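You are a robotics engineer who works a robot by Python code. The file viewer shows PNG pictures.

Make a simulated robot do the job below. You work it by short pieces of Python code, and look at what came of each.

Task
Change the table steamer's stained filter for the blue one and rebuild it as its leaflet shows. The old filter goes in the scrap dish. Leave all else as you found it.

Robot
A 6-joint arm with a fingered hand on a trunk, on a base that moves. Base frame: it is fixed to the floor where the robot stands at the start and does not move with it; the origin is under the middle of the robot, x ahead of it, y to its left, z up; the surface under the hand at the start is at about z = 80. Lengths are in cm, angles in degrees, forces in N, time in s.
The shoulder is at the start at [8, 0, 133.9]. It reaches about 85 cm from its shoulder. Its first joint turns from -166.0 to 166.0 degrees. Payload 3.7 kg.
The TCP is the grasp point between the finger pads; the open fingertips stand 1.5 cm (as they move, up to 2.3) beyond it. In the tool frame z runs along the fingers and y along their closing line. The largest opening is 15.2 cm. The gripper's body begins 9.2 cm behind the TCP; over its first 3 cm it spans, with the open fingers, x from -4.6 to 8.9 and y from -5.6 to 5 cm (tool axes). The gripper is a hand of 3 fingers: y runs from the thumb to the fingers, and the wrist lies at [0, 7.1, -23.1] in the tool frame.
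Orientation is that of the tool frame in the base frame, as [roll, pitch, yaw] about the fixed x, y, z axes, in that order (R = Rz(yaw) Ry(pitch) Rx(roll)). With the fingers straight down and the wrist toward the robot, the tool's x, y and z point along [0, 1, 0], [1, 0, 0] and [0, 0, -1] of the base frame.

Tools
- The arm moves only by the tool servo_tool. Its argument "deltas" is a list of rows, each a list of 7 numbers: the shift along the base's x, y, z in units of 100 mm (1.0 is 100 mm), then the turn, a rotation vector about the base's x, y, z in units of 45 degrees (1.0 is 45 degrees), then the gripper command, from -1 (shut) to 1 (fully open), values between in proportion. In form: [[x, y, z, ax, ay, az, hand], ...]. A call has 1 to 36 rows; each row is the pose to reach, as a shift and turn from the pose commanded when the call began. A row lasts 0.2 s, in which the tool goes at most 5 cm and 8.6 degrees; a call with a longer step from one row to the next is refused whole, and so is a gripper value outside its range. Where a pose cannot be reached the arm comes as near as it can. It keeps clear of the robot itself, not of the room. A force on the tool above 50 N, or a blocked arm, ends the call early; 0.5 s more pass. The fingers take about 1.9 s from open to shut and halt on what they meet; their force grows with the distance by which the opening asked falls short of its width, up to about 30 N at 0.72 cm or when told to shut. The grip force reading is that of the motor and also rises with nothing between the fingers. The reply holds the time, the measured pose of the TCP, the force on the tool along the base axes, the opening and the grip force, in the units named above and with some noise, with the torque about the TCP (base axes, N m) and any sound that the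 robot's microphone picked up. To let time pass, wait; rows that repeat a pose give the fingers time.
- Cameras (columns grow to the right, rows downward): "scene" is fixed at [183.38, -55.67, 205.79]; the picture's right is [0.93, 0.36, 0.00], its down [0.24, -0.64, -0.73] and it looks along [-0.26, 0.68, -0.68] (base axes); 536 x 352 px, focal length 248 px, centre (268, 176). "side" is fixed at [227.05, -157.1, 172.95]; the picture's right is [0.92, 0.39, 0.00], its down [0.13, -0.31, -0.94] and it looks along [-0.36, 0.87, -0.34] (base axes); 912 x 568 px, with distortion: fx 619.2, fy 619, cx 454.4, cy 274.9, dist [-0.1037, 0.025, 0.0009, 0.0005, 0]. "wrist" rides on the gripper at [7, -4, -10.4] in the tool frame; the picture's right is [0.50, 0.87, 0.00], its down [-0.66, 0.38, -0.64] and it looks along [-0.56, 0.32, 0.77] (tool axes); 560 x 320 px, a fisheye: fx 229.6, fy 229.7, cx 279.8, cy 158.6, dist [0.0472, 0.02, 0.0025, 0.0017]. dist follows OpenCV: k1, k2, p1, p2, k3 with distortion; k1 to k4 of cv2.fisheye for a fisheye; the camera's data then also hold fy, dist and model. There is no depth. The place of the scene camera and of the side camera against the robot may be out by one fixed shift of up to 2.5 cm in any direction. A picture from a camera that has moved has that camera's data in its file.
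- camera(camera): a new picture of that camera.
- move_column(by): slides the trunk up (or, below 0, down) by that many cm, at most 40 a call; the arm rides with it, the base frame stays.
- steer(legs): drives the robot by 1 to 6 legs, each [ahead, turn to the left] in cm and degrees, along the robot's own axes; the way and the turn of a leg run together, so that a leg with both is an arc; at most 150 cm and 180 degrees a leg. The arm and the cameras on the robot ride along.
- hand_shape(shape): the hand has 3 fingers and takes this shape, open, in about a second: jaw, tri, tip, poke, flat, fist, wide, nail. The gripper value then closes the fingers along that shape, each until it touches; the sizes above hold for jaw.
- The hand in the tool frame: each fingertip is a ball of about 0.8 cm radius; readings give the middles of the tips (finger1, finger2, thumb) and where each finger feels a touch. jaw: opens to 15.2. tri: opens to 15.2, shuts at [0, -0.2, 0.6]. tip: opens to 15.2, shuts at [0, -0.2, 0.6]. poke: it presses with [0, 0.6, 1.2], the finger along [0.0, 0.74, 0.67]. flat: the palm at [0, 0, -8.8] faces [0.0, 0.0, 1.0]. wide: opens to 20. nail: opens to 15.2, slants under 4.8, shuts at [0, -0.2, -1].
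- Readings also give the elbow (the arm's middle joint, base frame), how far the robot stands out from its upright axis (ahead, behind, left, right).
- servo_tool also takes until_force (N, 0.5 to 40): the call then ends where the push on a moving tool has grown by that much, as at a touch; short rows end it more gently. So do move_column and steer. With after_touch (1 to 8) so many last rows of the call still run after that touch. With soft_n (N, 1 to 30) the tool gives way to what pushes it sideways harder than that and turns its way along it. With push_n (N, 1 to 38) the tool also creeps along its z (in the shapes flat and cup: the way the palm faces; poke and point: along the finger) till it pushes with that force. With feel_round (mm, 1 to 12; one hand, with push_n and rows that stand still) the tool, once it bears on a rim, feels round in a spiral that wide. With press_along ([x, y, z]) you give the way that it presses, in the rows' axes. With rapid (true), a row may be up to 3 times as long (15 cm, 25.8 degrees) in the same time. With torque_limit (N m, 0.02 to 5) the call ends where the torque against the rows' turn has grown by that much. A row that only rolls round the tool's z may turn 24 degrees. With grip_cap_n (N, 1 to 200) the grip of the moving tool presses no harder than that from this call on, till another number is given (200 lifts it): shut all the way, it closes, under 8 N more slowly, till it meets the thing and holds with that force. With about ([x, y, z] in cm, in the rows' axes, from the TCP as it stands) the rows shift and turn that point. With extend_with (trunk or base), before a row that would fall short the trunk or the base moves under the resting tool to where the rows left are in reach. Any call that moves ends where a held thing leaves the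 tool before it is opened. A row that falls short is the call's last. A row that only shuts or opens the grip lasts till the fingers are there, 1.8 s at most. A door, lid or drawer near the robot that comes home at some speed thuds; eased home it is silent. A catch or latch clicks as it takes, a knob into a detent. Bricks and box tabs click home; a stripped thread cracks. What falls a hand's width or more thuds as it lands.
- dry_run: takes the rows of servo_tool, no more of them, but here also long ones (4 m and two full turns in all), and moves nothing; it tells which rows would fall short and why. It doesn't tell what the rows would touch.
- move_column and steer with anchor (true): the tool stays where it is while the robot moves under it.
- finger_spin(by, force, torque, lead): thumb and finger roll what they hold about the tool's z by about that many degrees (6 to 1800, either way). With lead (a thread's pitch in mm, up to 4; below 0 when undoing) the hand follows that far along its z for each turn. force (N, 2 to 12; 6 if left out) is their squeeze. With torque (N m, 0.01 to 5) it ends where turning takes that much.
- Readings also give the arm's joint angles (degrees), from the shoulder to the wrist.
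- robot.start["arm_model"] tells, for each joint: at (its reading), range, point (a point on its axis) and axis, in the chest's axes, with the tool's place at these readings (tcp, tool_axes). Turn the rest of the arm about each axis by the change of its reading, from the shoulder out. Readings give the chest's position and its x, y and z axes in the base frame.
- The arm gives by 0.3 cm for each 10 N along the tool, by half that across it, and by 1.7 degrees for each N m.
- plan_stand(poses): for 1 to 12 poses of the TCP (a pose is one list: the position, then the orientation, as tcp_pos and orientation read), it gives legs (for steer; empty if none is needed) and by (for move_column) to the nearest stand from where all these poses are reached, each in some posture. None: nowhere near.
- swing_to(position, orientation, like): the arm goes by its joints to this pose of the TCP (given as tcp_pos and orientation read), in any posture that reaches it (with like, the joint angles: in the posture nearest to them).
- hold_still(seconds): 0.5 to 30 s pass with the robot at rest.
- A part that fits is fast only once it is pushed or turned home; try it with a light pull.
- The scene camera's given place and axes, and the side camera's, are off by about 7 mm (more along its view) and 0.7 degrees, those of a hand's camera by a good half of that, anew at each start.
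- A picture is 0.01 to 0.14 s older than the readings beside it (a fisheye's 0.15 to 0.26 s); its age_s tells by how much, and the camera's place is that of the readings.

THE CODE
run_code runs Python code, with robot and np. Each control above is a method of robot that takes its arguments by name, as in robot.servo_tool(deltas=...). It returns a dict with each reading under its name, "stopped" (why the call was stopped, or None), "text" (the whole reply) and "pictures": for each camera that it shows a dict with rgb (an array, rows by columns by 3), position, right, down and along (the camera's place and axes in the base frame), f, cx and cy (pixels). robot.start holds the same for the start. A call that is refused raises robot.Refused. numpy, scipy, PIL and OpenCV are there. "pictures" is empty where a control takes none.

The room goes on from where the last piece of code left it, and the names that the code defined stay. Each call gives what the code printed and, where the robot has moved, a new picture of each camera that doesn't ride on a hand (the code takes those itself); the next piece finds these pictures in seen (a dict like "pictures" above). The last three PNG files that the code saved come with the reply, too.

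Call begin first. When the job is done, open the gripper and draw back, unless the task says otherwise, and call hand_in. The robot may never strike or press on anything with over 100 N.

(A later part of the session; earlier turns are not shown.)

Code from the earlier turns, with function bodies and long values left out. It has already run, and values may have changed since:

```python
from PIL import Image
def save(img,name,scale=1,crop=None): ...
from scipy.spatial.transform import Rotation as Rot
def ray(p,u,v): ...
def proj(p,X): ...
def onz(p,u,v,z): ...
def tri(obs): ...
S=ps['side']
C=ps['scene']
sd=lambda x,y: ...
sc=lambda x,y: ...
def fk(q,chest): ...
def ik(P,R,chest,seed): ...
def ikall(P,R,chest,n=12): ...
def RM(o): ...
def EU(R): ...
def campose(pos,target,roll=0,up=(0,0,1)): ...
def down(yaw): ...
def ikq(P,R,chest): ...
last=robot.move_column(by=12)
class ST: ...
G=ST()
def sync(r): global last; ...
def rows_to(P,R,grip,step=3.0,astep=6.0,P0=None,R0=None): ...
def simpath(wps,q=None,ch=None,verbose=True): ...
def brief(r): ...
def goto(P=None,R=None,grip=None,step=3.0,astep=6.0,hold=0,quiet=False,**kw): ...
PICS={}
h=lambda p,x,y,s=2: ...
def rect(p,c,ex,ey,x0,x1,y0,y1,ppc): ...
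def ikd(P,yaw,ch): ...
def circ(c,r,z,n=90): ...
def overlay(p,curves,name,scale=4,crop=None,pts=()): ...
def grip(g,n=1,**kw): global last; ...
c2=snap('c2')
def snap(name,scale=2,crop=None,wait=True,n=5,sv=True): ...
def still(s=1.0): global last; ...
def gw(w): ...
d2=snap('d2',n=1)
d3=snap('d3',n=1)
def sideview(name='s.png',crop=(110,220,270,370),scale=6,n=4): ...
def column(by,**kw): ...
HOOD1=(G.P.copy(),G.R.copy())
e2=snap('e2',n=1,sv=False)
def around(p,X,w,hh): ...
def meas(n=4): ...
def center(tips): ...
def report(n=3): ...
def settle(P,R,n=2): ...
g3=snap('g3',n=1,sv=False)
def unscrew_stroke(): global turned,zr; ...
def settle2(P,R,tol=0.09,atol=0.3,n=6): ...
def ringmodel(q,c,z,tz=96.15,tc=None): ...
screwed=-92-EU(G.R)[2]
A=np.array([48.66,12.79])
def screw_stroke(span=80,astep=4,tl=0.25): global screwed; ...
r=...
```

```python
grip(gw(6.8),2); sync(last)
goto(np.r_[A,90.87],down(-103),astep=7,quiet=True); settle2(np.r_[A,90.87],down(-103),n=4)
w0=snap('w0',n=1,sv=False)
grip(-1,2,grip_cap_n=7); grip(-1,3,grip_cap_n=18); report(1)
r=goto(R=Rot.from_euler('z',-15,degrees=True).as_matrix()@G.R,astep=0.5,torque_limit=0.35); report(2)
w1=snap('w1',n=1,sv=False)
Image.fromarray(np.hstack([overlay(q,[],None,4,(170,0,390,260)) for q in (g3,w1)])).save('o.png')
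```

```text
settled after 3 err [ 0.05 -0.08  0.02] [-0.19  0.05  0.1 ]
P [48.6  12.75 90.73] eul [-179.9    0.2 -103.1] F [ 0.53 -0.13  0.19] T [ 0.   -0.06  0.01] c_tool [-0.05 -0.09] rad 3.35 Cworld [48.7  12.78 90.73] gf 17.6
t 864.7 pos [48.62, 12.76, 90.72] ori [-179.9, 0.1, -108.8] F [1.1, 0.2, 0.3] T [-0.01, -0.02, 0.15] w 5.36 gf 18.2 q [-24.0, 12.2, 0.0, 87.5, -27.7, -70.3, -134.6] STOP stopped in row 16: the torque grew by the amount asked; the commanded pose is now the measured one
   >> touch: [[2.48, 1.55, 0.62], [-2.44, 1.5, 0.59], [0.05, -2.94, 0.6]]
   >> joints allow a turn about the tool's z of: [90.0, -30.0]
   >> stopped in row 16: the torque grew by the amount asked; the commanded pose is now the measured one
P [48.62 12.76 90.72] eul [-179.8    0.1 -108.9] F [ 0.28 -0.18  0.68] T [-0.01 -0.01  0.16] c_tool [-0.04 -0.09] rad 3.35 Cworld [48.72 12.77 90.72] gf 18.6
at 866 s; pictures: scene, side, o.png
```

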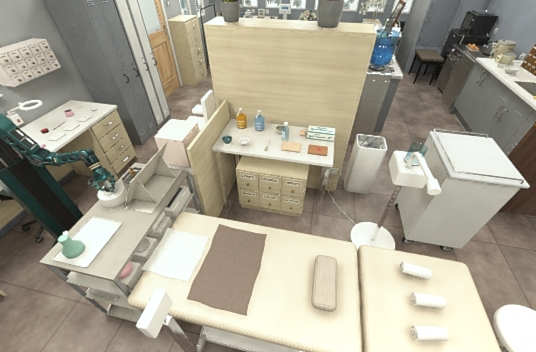

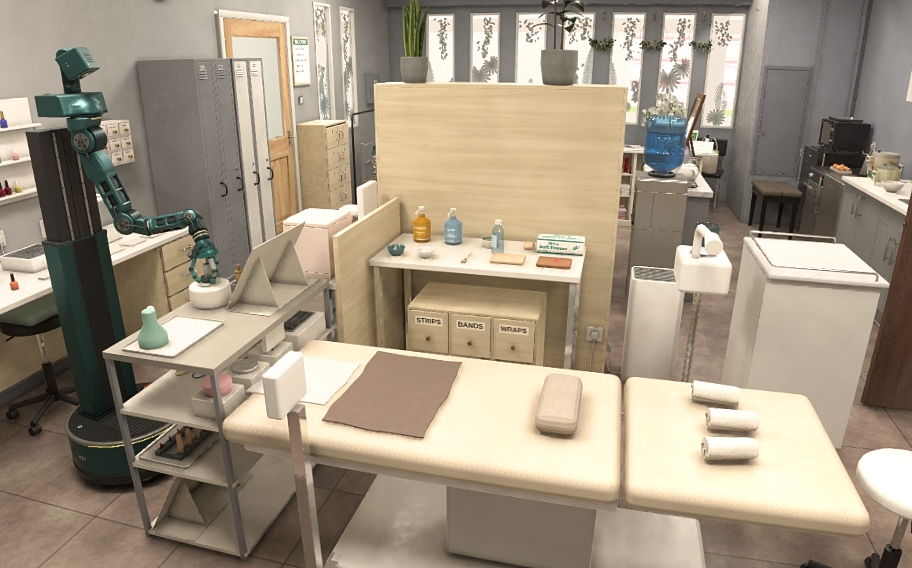

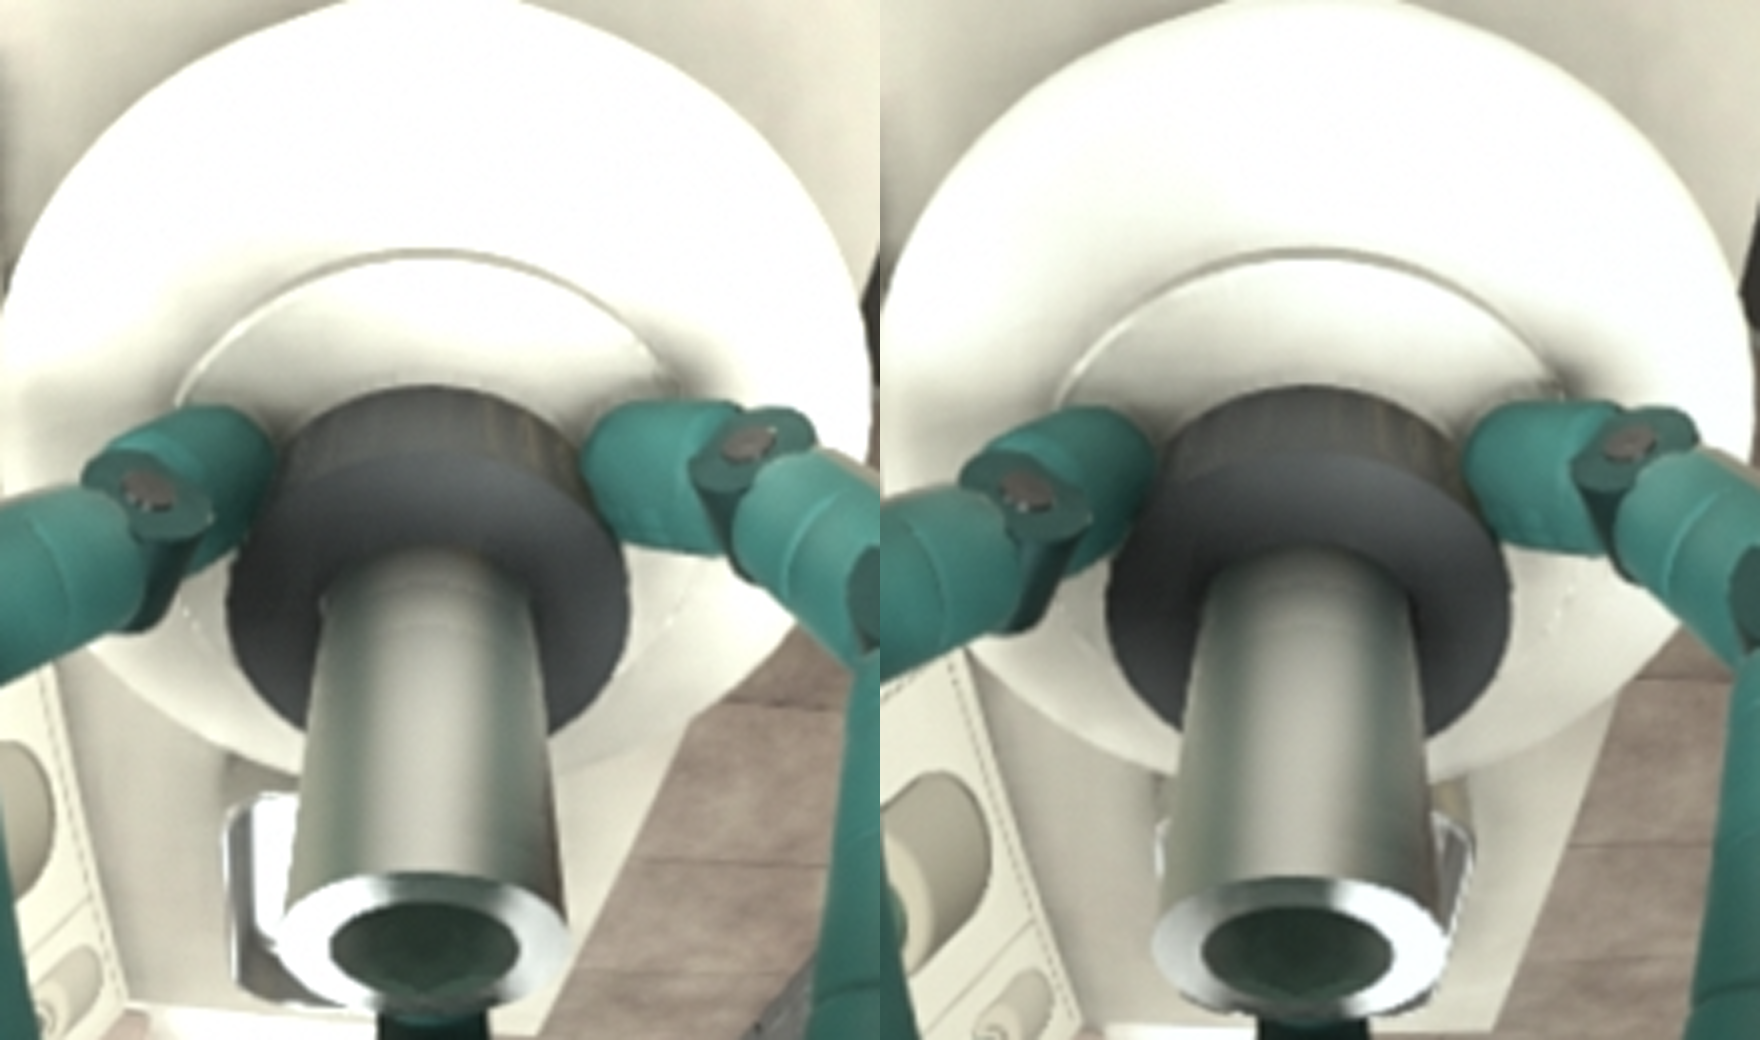

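```python
grip(gw(6.5),2); grip(gw(9),2); sync(last)
goto(np.r_[A,102],down(-105),step=1.5,quiet=True); x0=snap('x0',n=1,sv=False)
HP=HOOD1[0][:2]
goto([52,-5,104],down(-127),quiet=True); goto(np.r_[HP,104],down(-150),quiet=True); column(-6); sync(still(0.5))
goto(np.r_[HP,95],down(-150),step=1.5,quiet=True); settle2(np.r_[HP,95],down(-150),n=3)
r=goto(np.r_[HP,89.68],step=0.5,until_force=3,quiet=True); print(r['stopped']); settle2(np.r_[HP,89.68],down(-150))
x1=snap('x1',n=1,sv=False)
Image.fromarray(np.hstack([overlay(q,[],None,4,(180,10,380,240)) for q in (e2,x1)])).save('o.png')
```

```text
settled after 2 err [-0.11  0.01  0.03] [-0.09 -0.05 -0.  ]
None
settled after 1 err [ 0.08 -0.01 -0.08] [-0.09 -0.05 -0.  ]
at 885 s; pictures: scene, side, o.png
```

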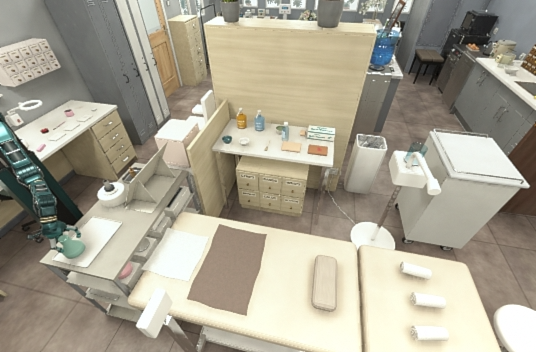

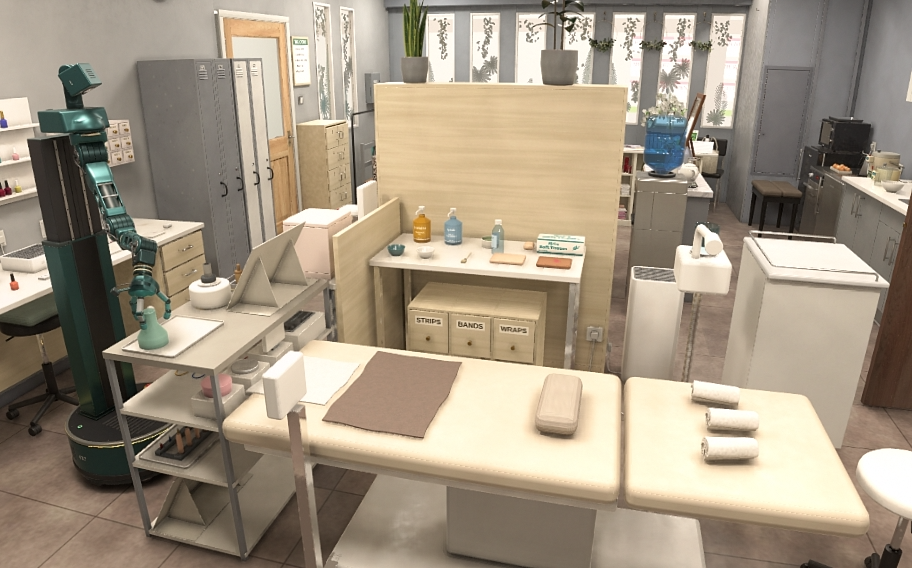

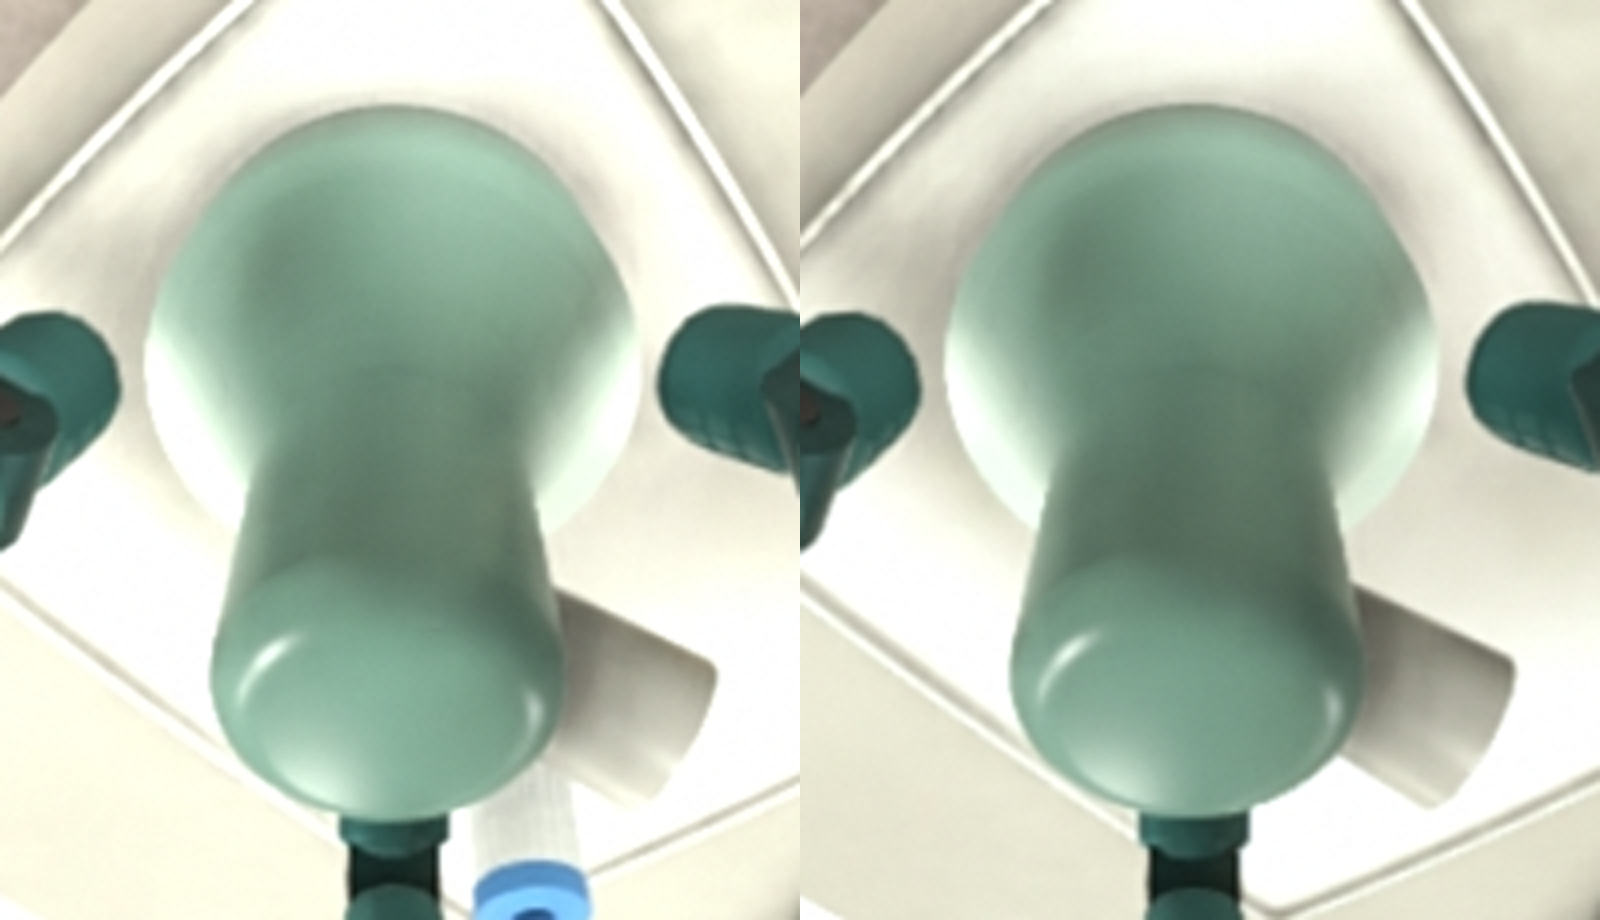

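```python
grip(gw(5.0),2); grip(-1,3,grip_cap_n=6); grip(-1,3,grip_cap_n=18); report(2); sync(last)
goto(G.P+[0,0,2],step=0.3,until_force=4,quiet=True)
goto(G.P+[0,0,10],step=1.5,quiet=True); column(7); sync(still(0.5)); print(last['chest position'],last['tcp_pos'])
goto([52,-5,110],down(-127),step=2,astep=4,quiet=True)
goto(np.r_[A,110],down(-103),step=2,astep=4,quiet=True); settle2(np.r_[A,110],down(-103),n=3)
y0=snap('y0',n=1,sv=False)
r=goto(np.r_[A,100.2],step=0.4,until_force=2.5,quiet=True); print(r['stopped']); 
if not r['stopped']: settle2(np.r_[A,99.8],down(-103),n=5)
report(1); y1=snap('y1',n=1,sv=False)
Image.fromarray(np.hstack([overlay(q,[],None,4,(180,0,380,230)) for q in (d3,y1)])).save('o.png'); sideview(crop=(160,230,250,320),scale=9);
```

```text
P [ 57.82 -25.1   89.73] eul [ 179.9    0.  -150. ] F [-0.17  0.14  0.15] T [0.   0.03 0.  ] c_tool [-0.16  0.07] rad 2.71 Cworld [ 57.92 -24.96  89.73] gf 13.0
[0.04, -0.1, 146.5] [57.77, -25.19, 108.75]
settled after 2 err [-0.12 -0.07 -0.04] [ 0.04  0.19 -0.1 ]
None
settled after 4 err [0.01 0.11 0.08] [-0.23 -0.56 -0.1 ]
P [48.65 12.68 99.72] eul [ 179.4    0.1 -102.9] F [ 0.01 -0.03 -0.77] T [-0.01  0.03  0.02] c_tool [-0.05 -0.01] rad 2.69 Cworld [48.67 12.73 99.72] gf 12.6
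at 918 s; pictures: scene, side, o.png, s.png
```

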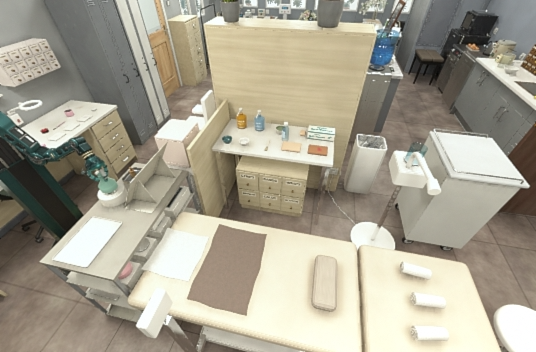

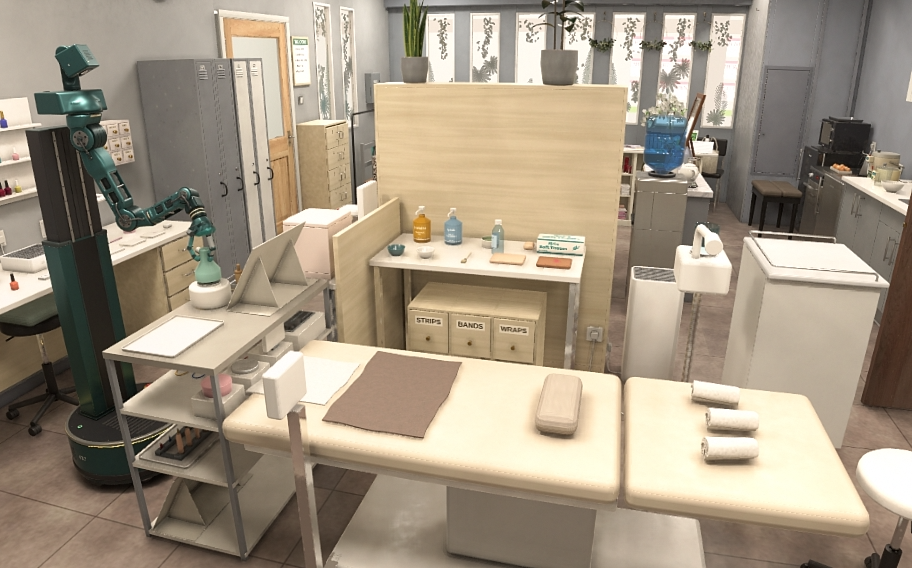

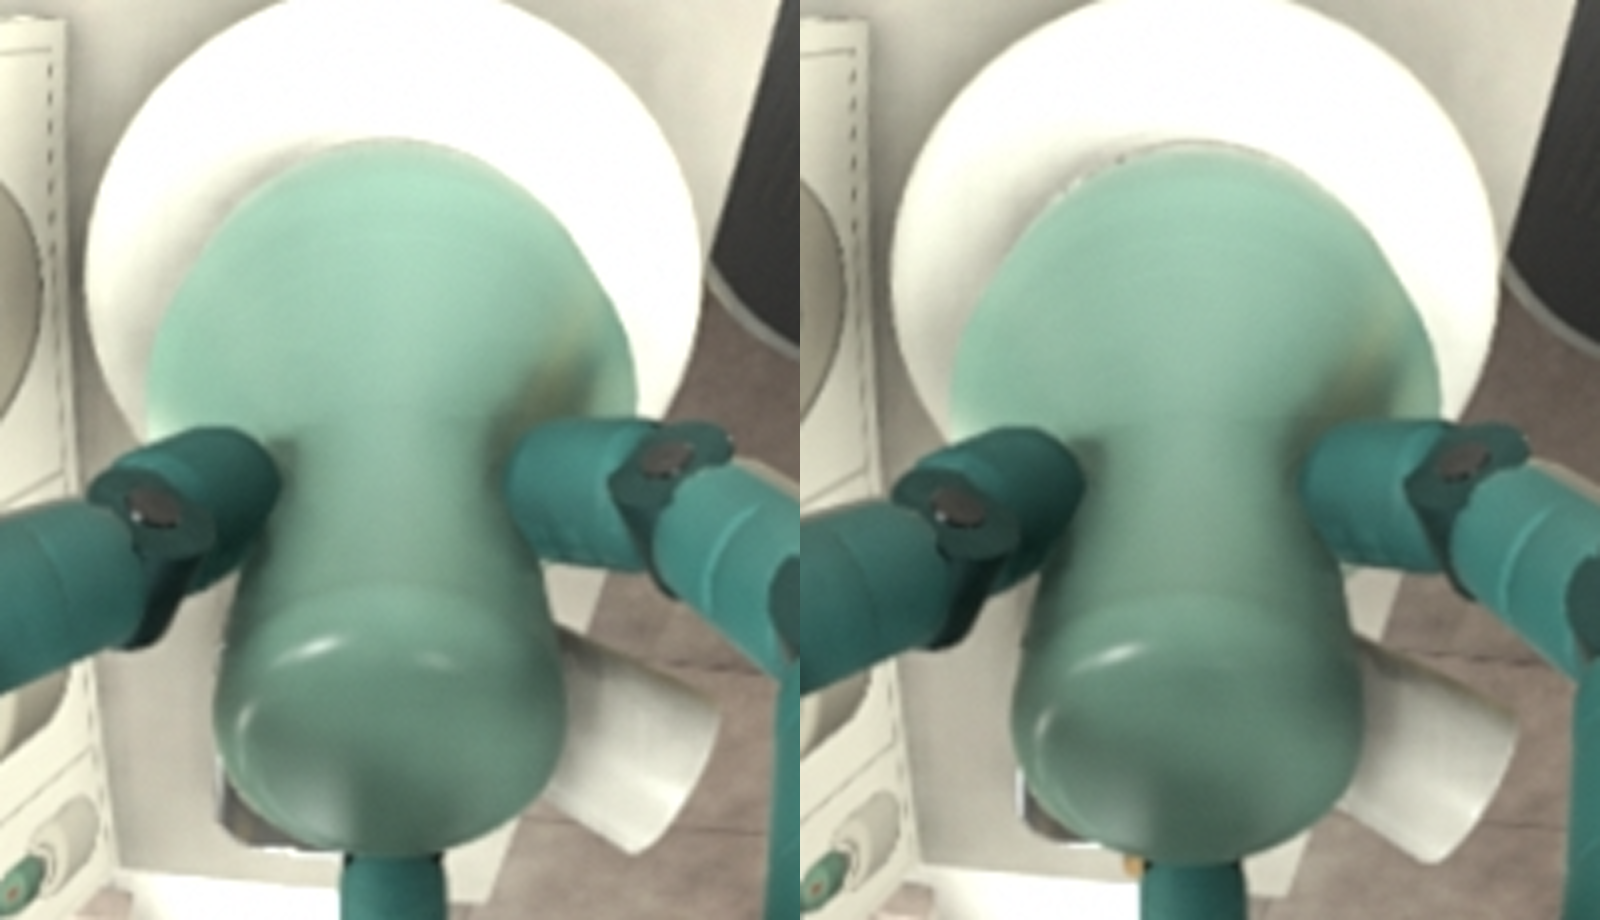

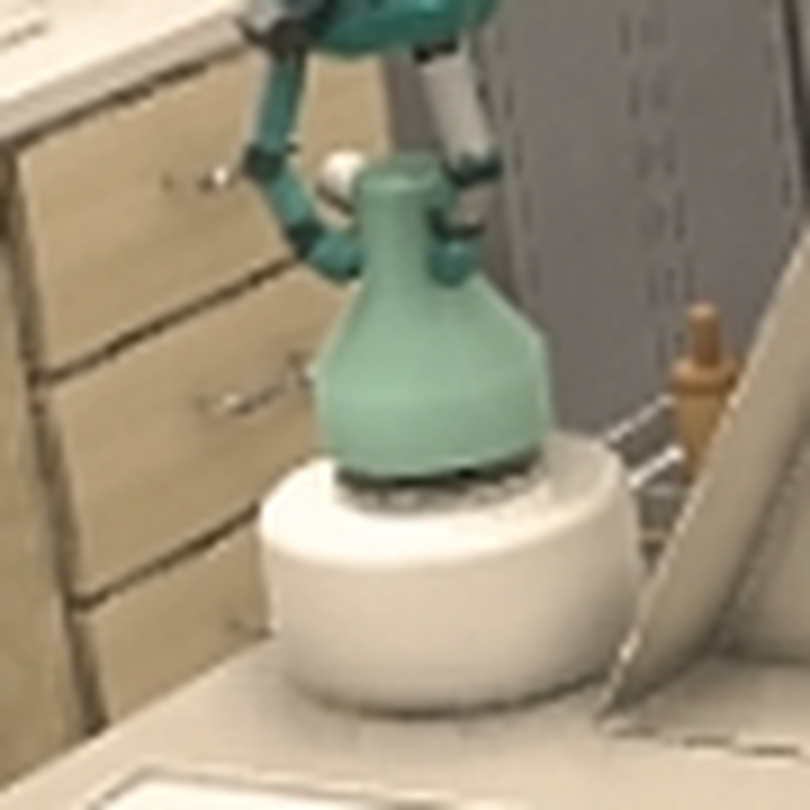

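```python
settle2(np.r_[A+[0,0.0],99.6],down(-103),tol=0.1,atol=0.3,n=6); report(1)
y2=snap('y2',n=1,sv=False)
r=goto(G.P+[0,0,-2.0],step=0.07,until_force=3); report(1)
y3=snap('y3',n=1,sv=False)
Image.fromarray(np.hstack([overlay(q,[],None,3,(180,0,380,230)) for q in (y2,y3,d2)])).save('o.png')
```

```text
settled after 3 err [-0.05  0.01 -0.09] [ 0.04  0.19 -0.1 ]
P [48.71 12.78 99.69] eul [-179.8    0.  -102.9] F [-0.33  0.29 -0.62] T [ 0.02 -0.04 -0.02] c_tool [-0.    0.01] rad 2.71 Cworld [48.7  12.79 99.69] gf 12.6
t 930.2 pos [48.63, 12.78, 97.77] ori [-179.8, 0.0, -102.9] F [0.4, -0.9, 0.1] T [0.0, -0.01, 0.01] w 3.96 gf 17.8 q [-23.1, 13.1, 0.0, 99.3, -22.8, -78.9, -146.3] STOP stopped in row 29: the force on the tool changed by as much as was asked; the commanded pose now lies on the row's line, as far along as the tool got
   >> touch: [[1.81, 1.26, 0.51], [-2.05, 1.13, 0.61], [-0.12, -2.16, 0.49]]
   >> joints allow a turn about the tool's z of: [70.0, -20.0]
   >> stopped in row 29: the force on the tool changed by as much as was asked; the commanded pose now lies on the row's line, as far along as the tool got
P [48.64 12.81 97.78] eul [-179.8    0.  -102.9] F [ 0.19 -0.07  0.36] T [-0.02  0.06  0.01] c_tool [-0.06  0.06] rad 2.64 Cworld [48.6  12.89 97.78] gf 12.8
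at 931 s; pictures: scene, side, o.png
```

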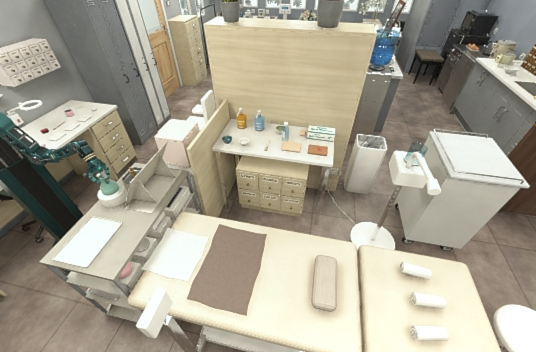

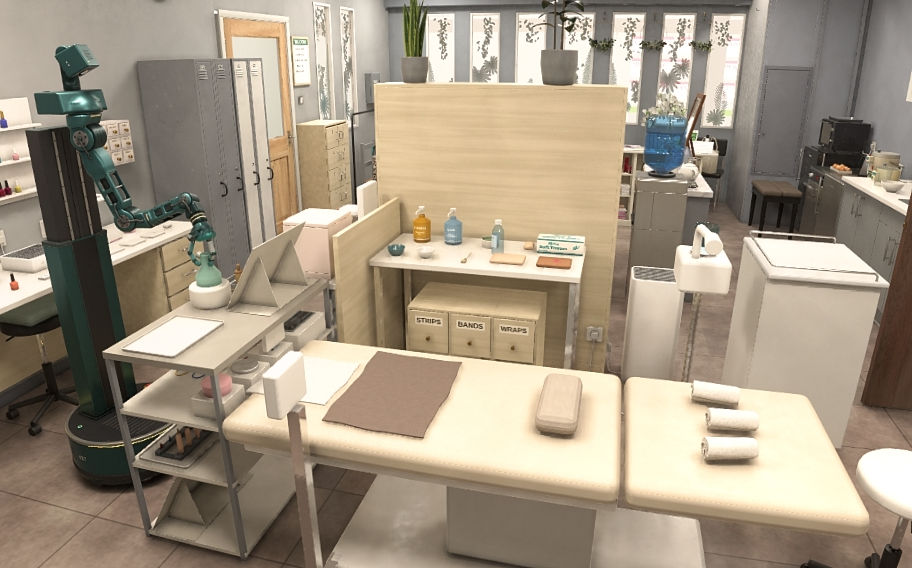

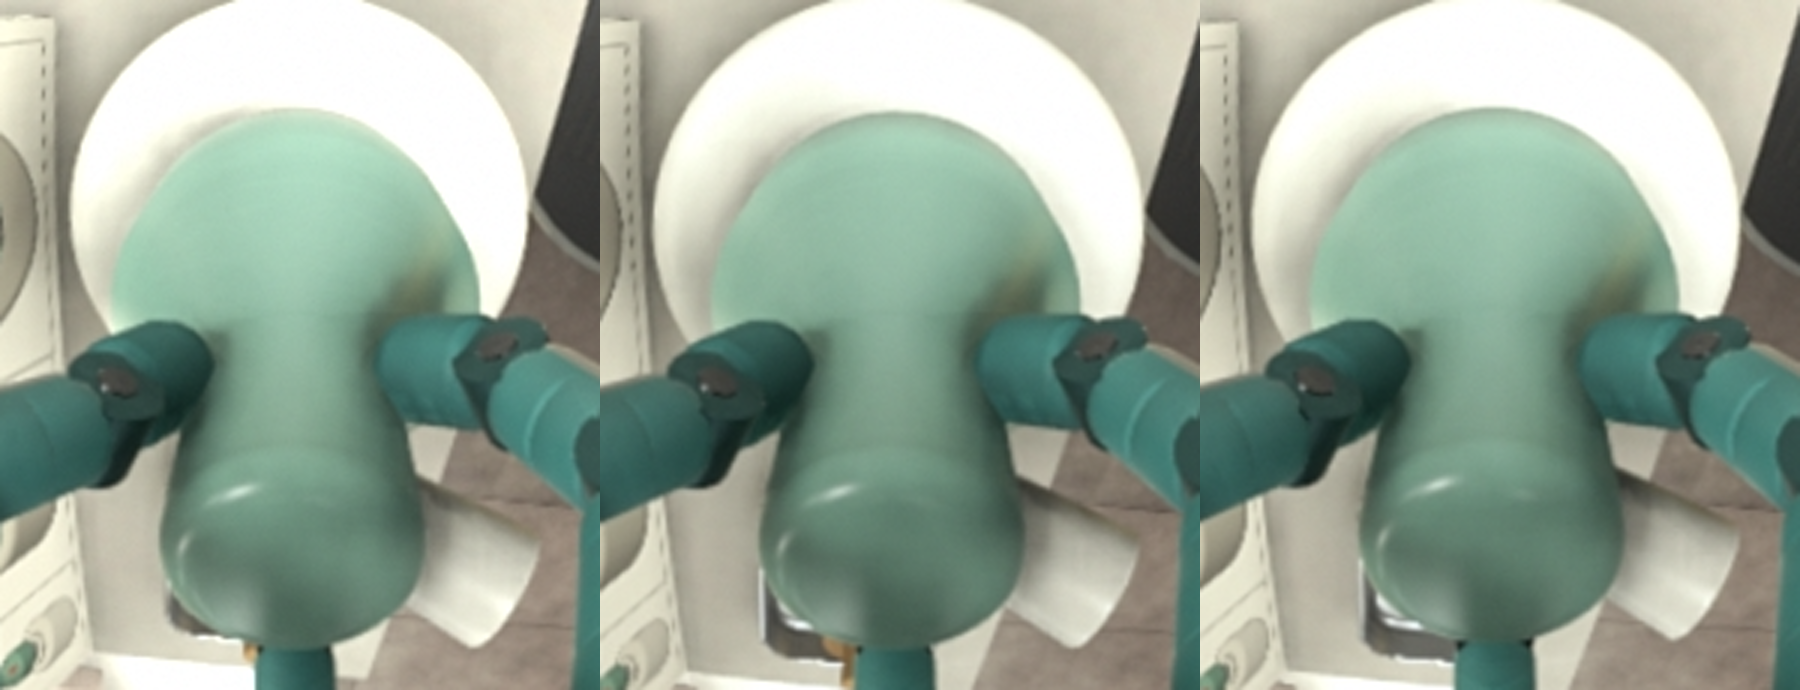

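```python
r=goto(G.P+[0,0,-0.9],step=0.06,until_force=12); report(1)
y4=snap('y4',n=1,sv=False)
Image.fromarray(np.hstack([overlay(q,[],None,3,(180,0,380,230)) for q in (y3,y4,d2)])).save('o.png')
```

```text
t 934.5 pos [48.72, 12.67, 97.77] ori [179.7, 0.1, -103.0] F [-1.2, -2.1, 2.8] T [0.0, -0.05, 0.0] w 4.0 gf 18.3 q [-22.7, 13.4, 0.0, 98.8, -22.3, -79.1, -146.7] STOP stopped in row 14: the force on the tool changed by as much as was asked; the commanded pose now lies on the row's line, as far along as the tool got
   >> touch: [[1.81, 1.21, 0.56], [-2.0, 1.11, 0.59], [-0.07, -2.16, 0.46]]
   >> joints allow a turn about the tool's z of: [70.0, -20.0]
   >> heard: snap
   >> stopped in row 14: the force on the tool changed by as much as was asked; the commanded pose now lies on the row's line, as far along as the tool got
P [48.73 12.67 97.77] eul [ 179.7    0.1 -103. ] F [-1.14 -2.83  3.08] T [0.03 0.02 0.  ] c_tool [-0.05  0.07] rad 2.64 Cworld [48.67 12.74 97.77] gf 17.9
at 936 s; pictures: scene, side, o.png
```

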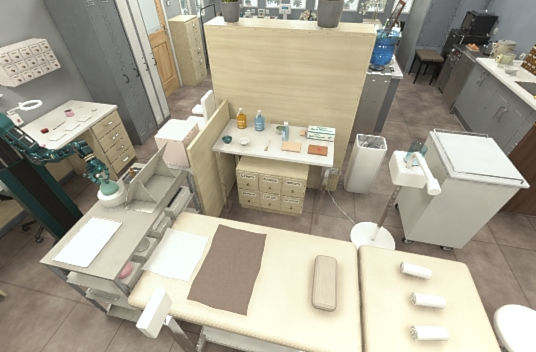

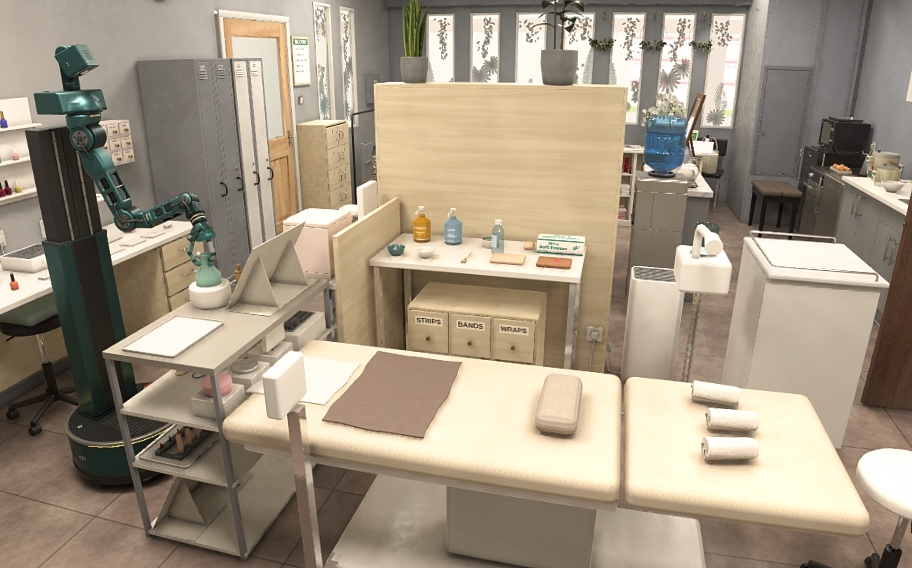

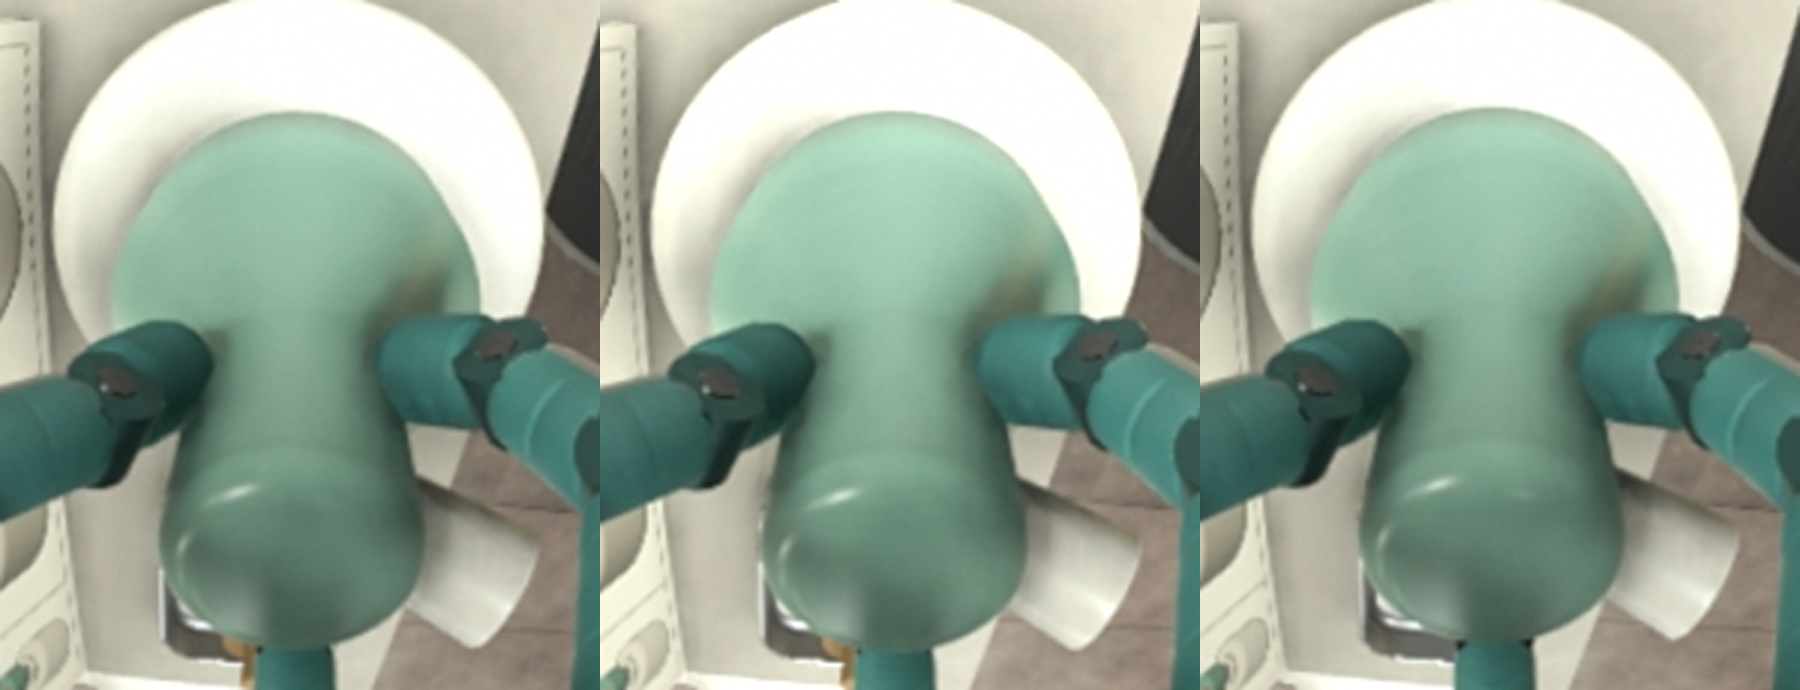

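```python
for i in range(6):
    r=robot.servo_tool(deltas=[[0,0,0.005,0,0,0,-1]]*4); sync(r)
    rr=still(1.0); print(rr['tcp_pos'],rr['mean force'],[l for l in (r['text']+'\n'+rr['text']).split('\n') if 'heard' in l])
    if rr['mean force'][2]<-1.6: break
```

```text
[48.72, 12.67, 97.78] [-0.57, -2.73, 1.0] []
[48.71, 12.67, 97.78] [0.92, -2.4, 0.77] []
[48.71, 12.67, 97.8] [0.85, -2.47, -1.04] []
[48.71, 12.68, 97.81] [0.92, -2.23, -1.14] []
[48.71, 12.68, 97.81] [1.23, -2.48, -1.74] []
at 947 s; pictures: scene, side
```

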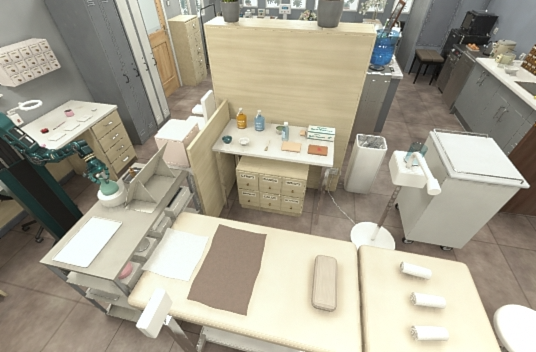

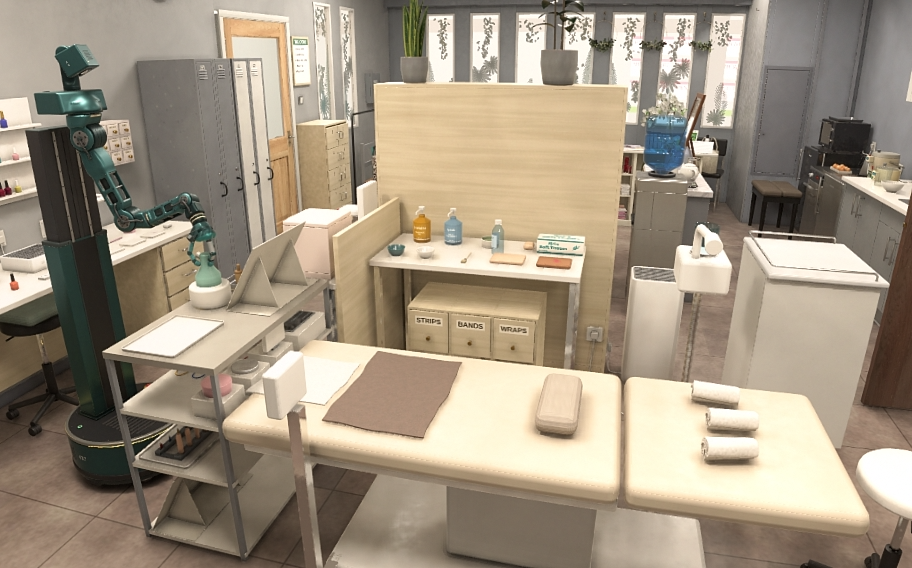

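```python
r=robot.servo_tool(deltas=[[0,0,-0.015,0,0,0,-1]]*4); sync(r); brief(r)
grip(gw(5),2); r=grip(gw(9),3); brief(r); sync(last)
goto(np.r_[A,106],down(-103),step=1.0); z0=snap('z0',n=1,sv=False)
goto([52,-3,107],down(-125),grip=1,quiet=True); goto([52,-3,102],down(-125),quiet=True); z1=snap('z1',n=1,sv=False)
Image.fromarray(np.vstack([np.hstack([a['rgb'],b['rgb']]) for a,b in ((PICS['d0'],z0),(c2,z1))])).resize((1680,960),Image.LANCZOS).save('o.png')
goto([52,-16,110],down(-140))
sv=robot.camera(camera='side')['pictures']['side']; scv=robot.camera(camera='scene')['pictures']['scene']
Image.fromarray(np.hstack([S['rgb'][200:420,80:360],sv['rgb'][200:420,80:360]])).resize((1680,660),Image.LANCZOS).save('s.png')
Image.fromarray(np.hstack([C['rgb'][130:330,20:220],scv['rgb'][130:330,20:220]])).resize((1600,800),Image.LANCZOS).save('sc.png')
```

```text
t 948.3 pos [48.72, 12.69, 97.79] ori [179.8, 0.0, -103.0] F [-0.8, -4.3, 1.0] T [-0.05, -0.01, -0.01] w 3.98 gf 18.1 q [-22.9, 13.3, 0.0, 99.0, -22.5, -79.2, -146.6]  
   >> mean force: [0.42, -3.94, 0.23]
   >> touch: [[1.82, 1.22, 0.51], [-2.0, 1.1, 0.48], [-0.12, -2.06, 0.51]]
   >> joints allow a turn about the tool's z of: [70.0, -20.0]
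t 951.6 pos [48.69, 12.83, 97.71] ori [179.7, 0.1, -103.0] F [0.9, -0.8, -0.4] T [-0.02, 0.04, -0.01] w 8.89 gf 0.1 q [-22.9, 13.3, 0.0, 99.1, -22.3, -79.2, -146.5]  
   >> mean force: [-0.18, -0.14, -0.06]
   >> joints allow a turn about the tool's z of: [70.0, -20.0]
t 953.9 pos [48.64, 12.79, 105.87] ori [-179.9, -0.2, -103.0] F [0.2, 1.0, 1.0] T [-0.06, -0.03, 0.01] w 8.89 gf 0.1 q [-23.2, 18.5, 0.0, 110.3, -22.5, -94.3, -152.7]  
   >> joints allow a turn about the tool's z of: [50.0, -20.0]
t 959.1 pos [52.15, -16.07, 109.95] ori [180.0, -0.2, -139.8] F [0.5, -0.4, -0.4] T [0.02, -0.04, 0.01] w 15.13 gf 0.1 q [15.1, 28.0, 0.0, 104.1, -21.8, -97.0, -154.8]  
   >> joints allow a turn about the tool's z of: [50.0, -20.0]
at 959 s; pictures: scene, side, o.png, s.png, sc.png
```

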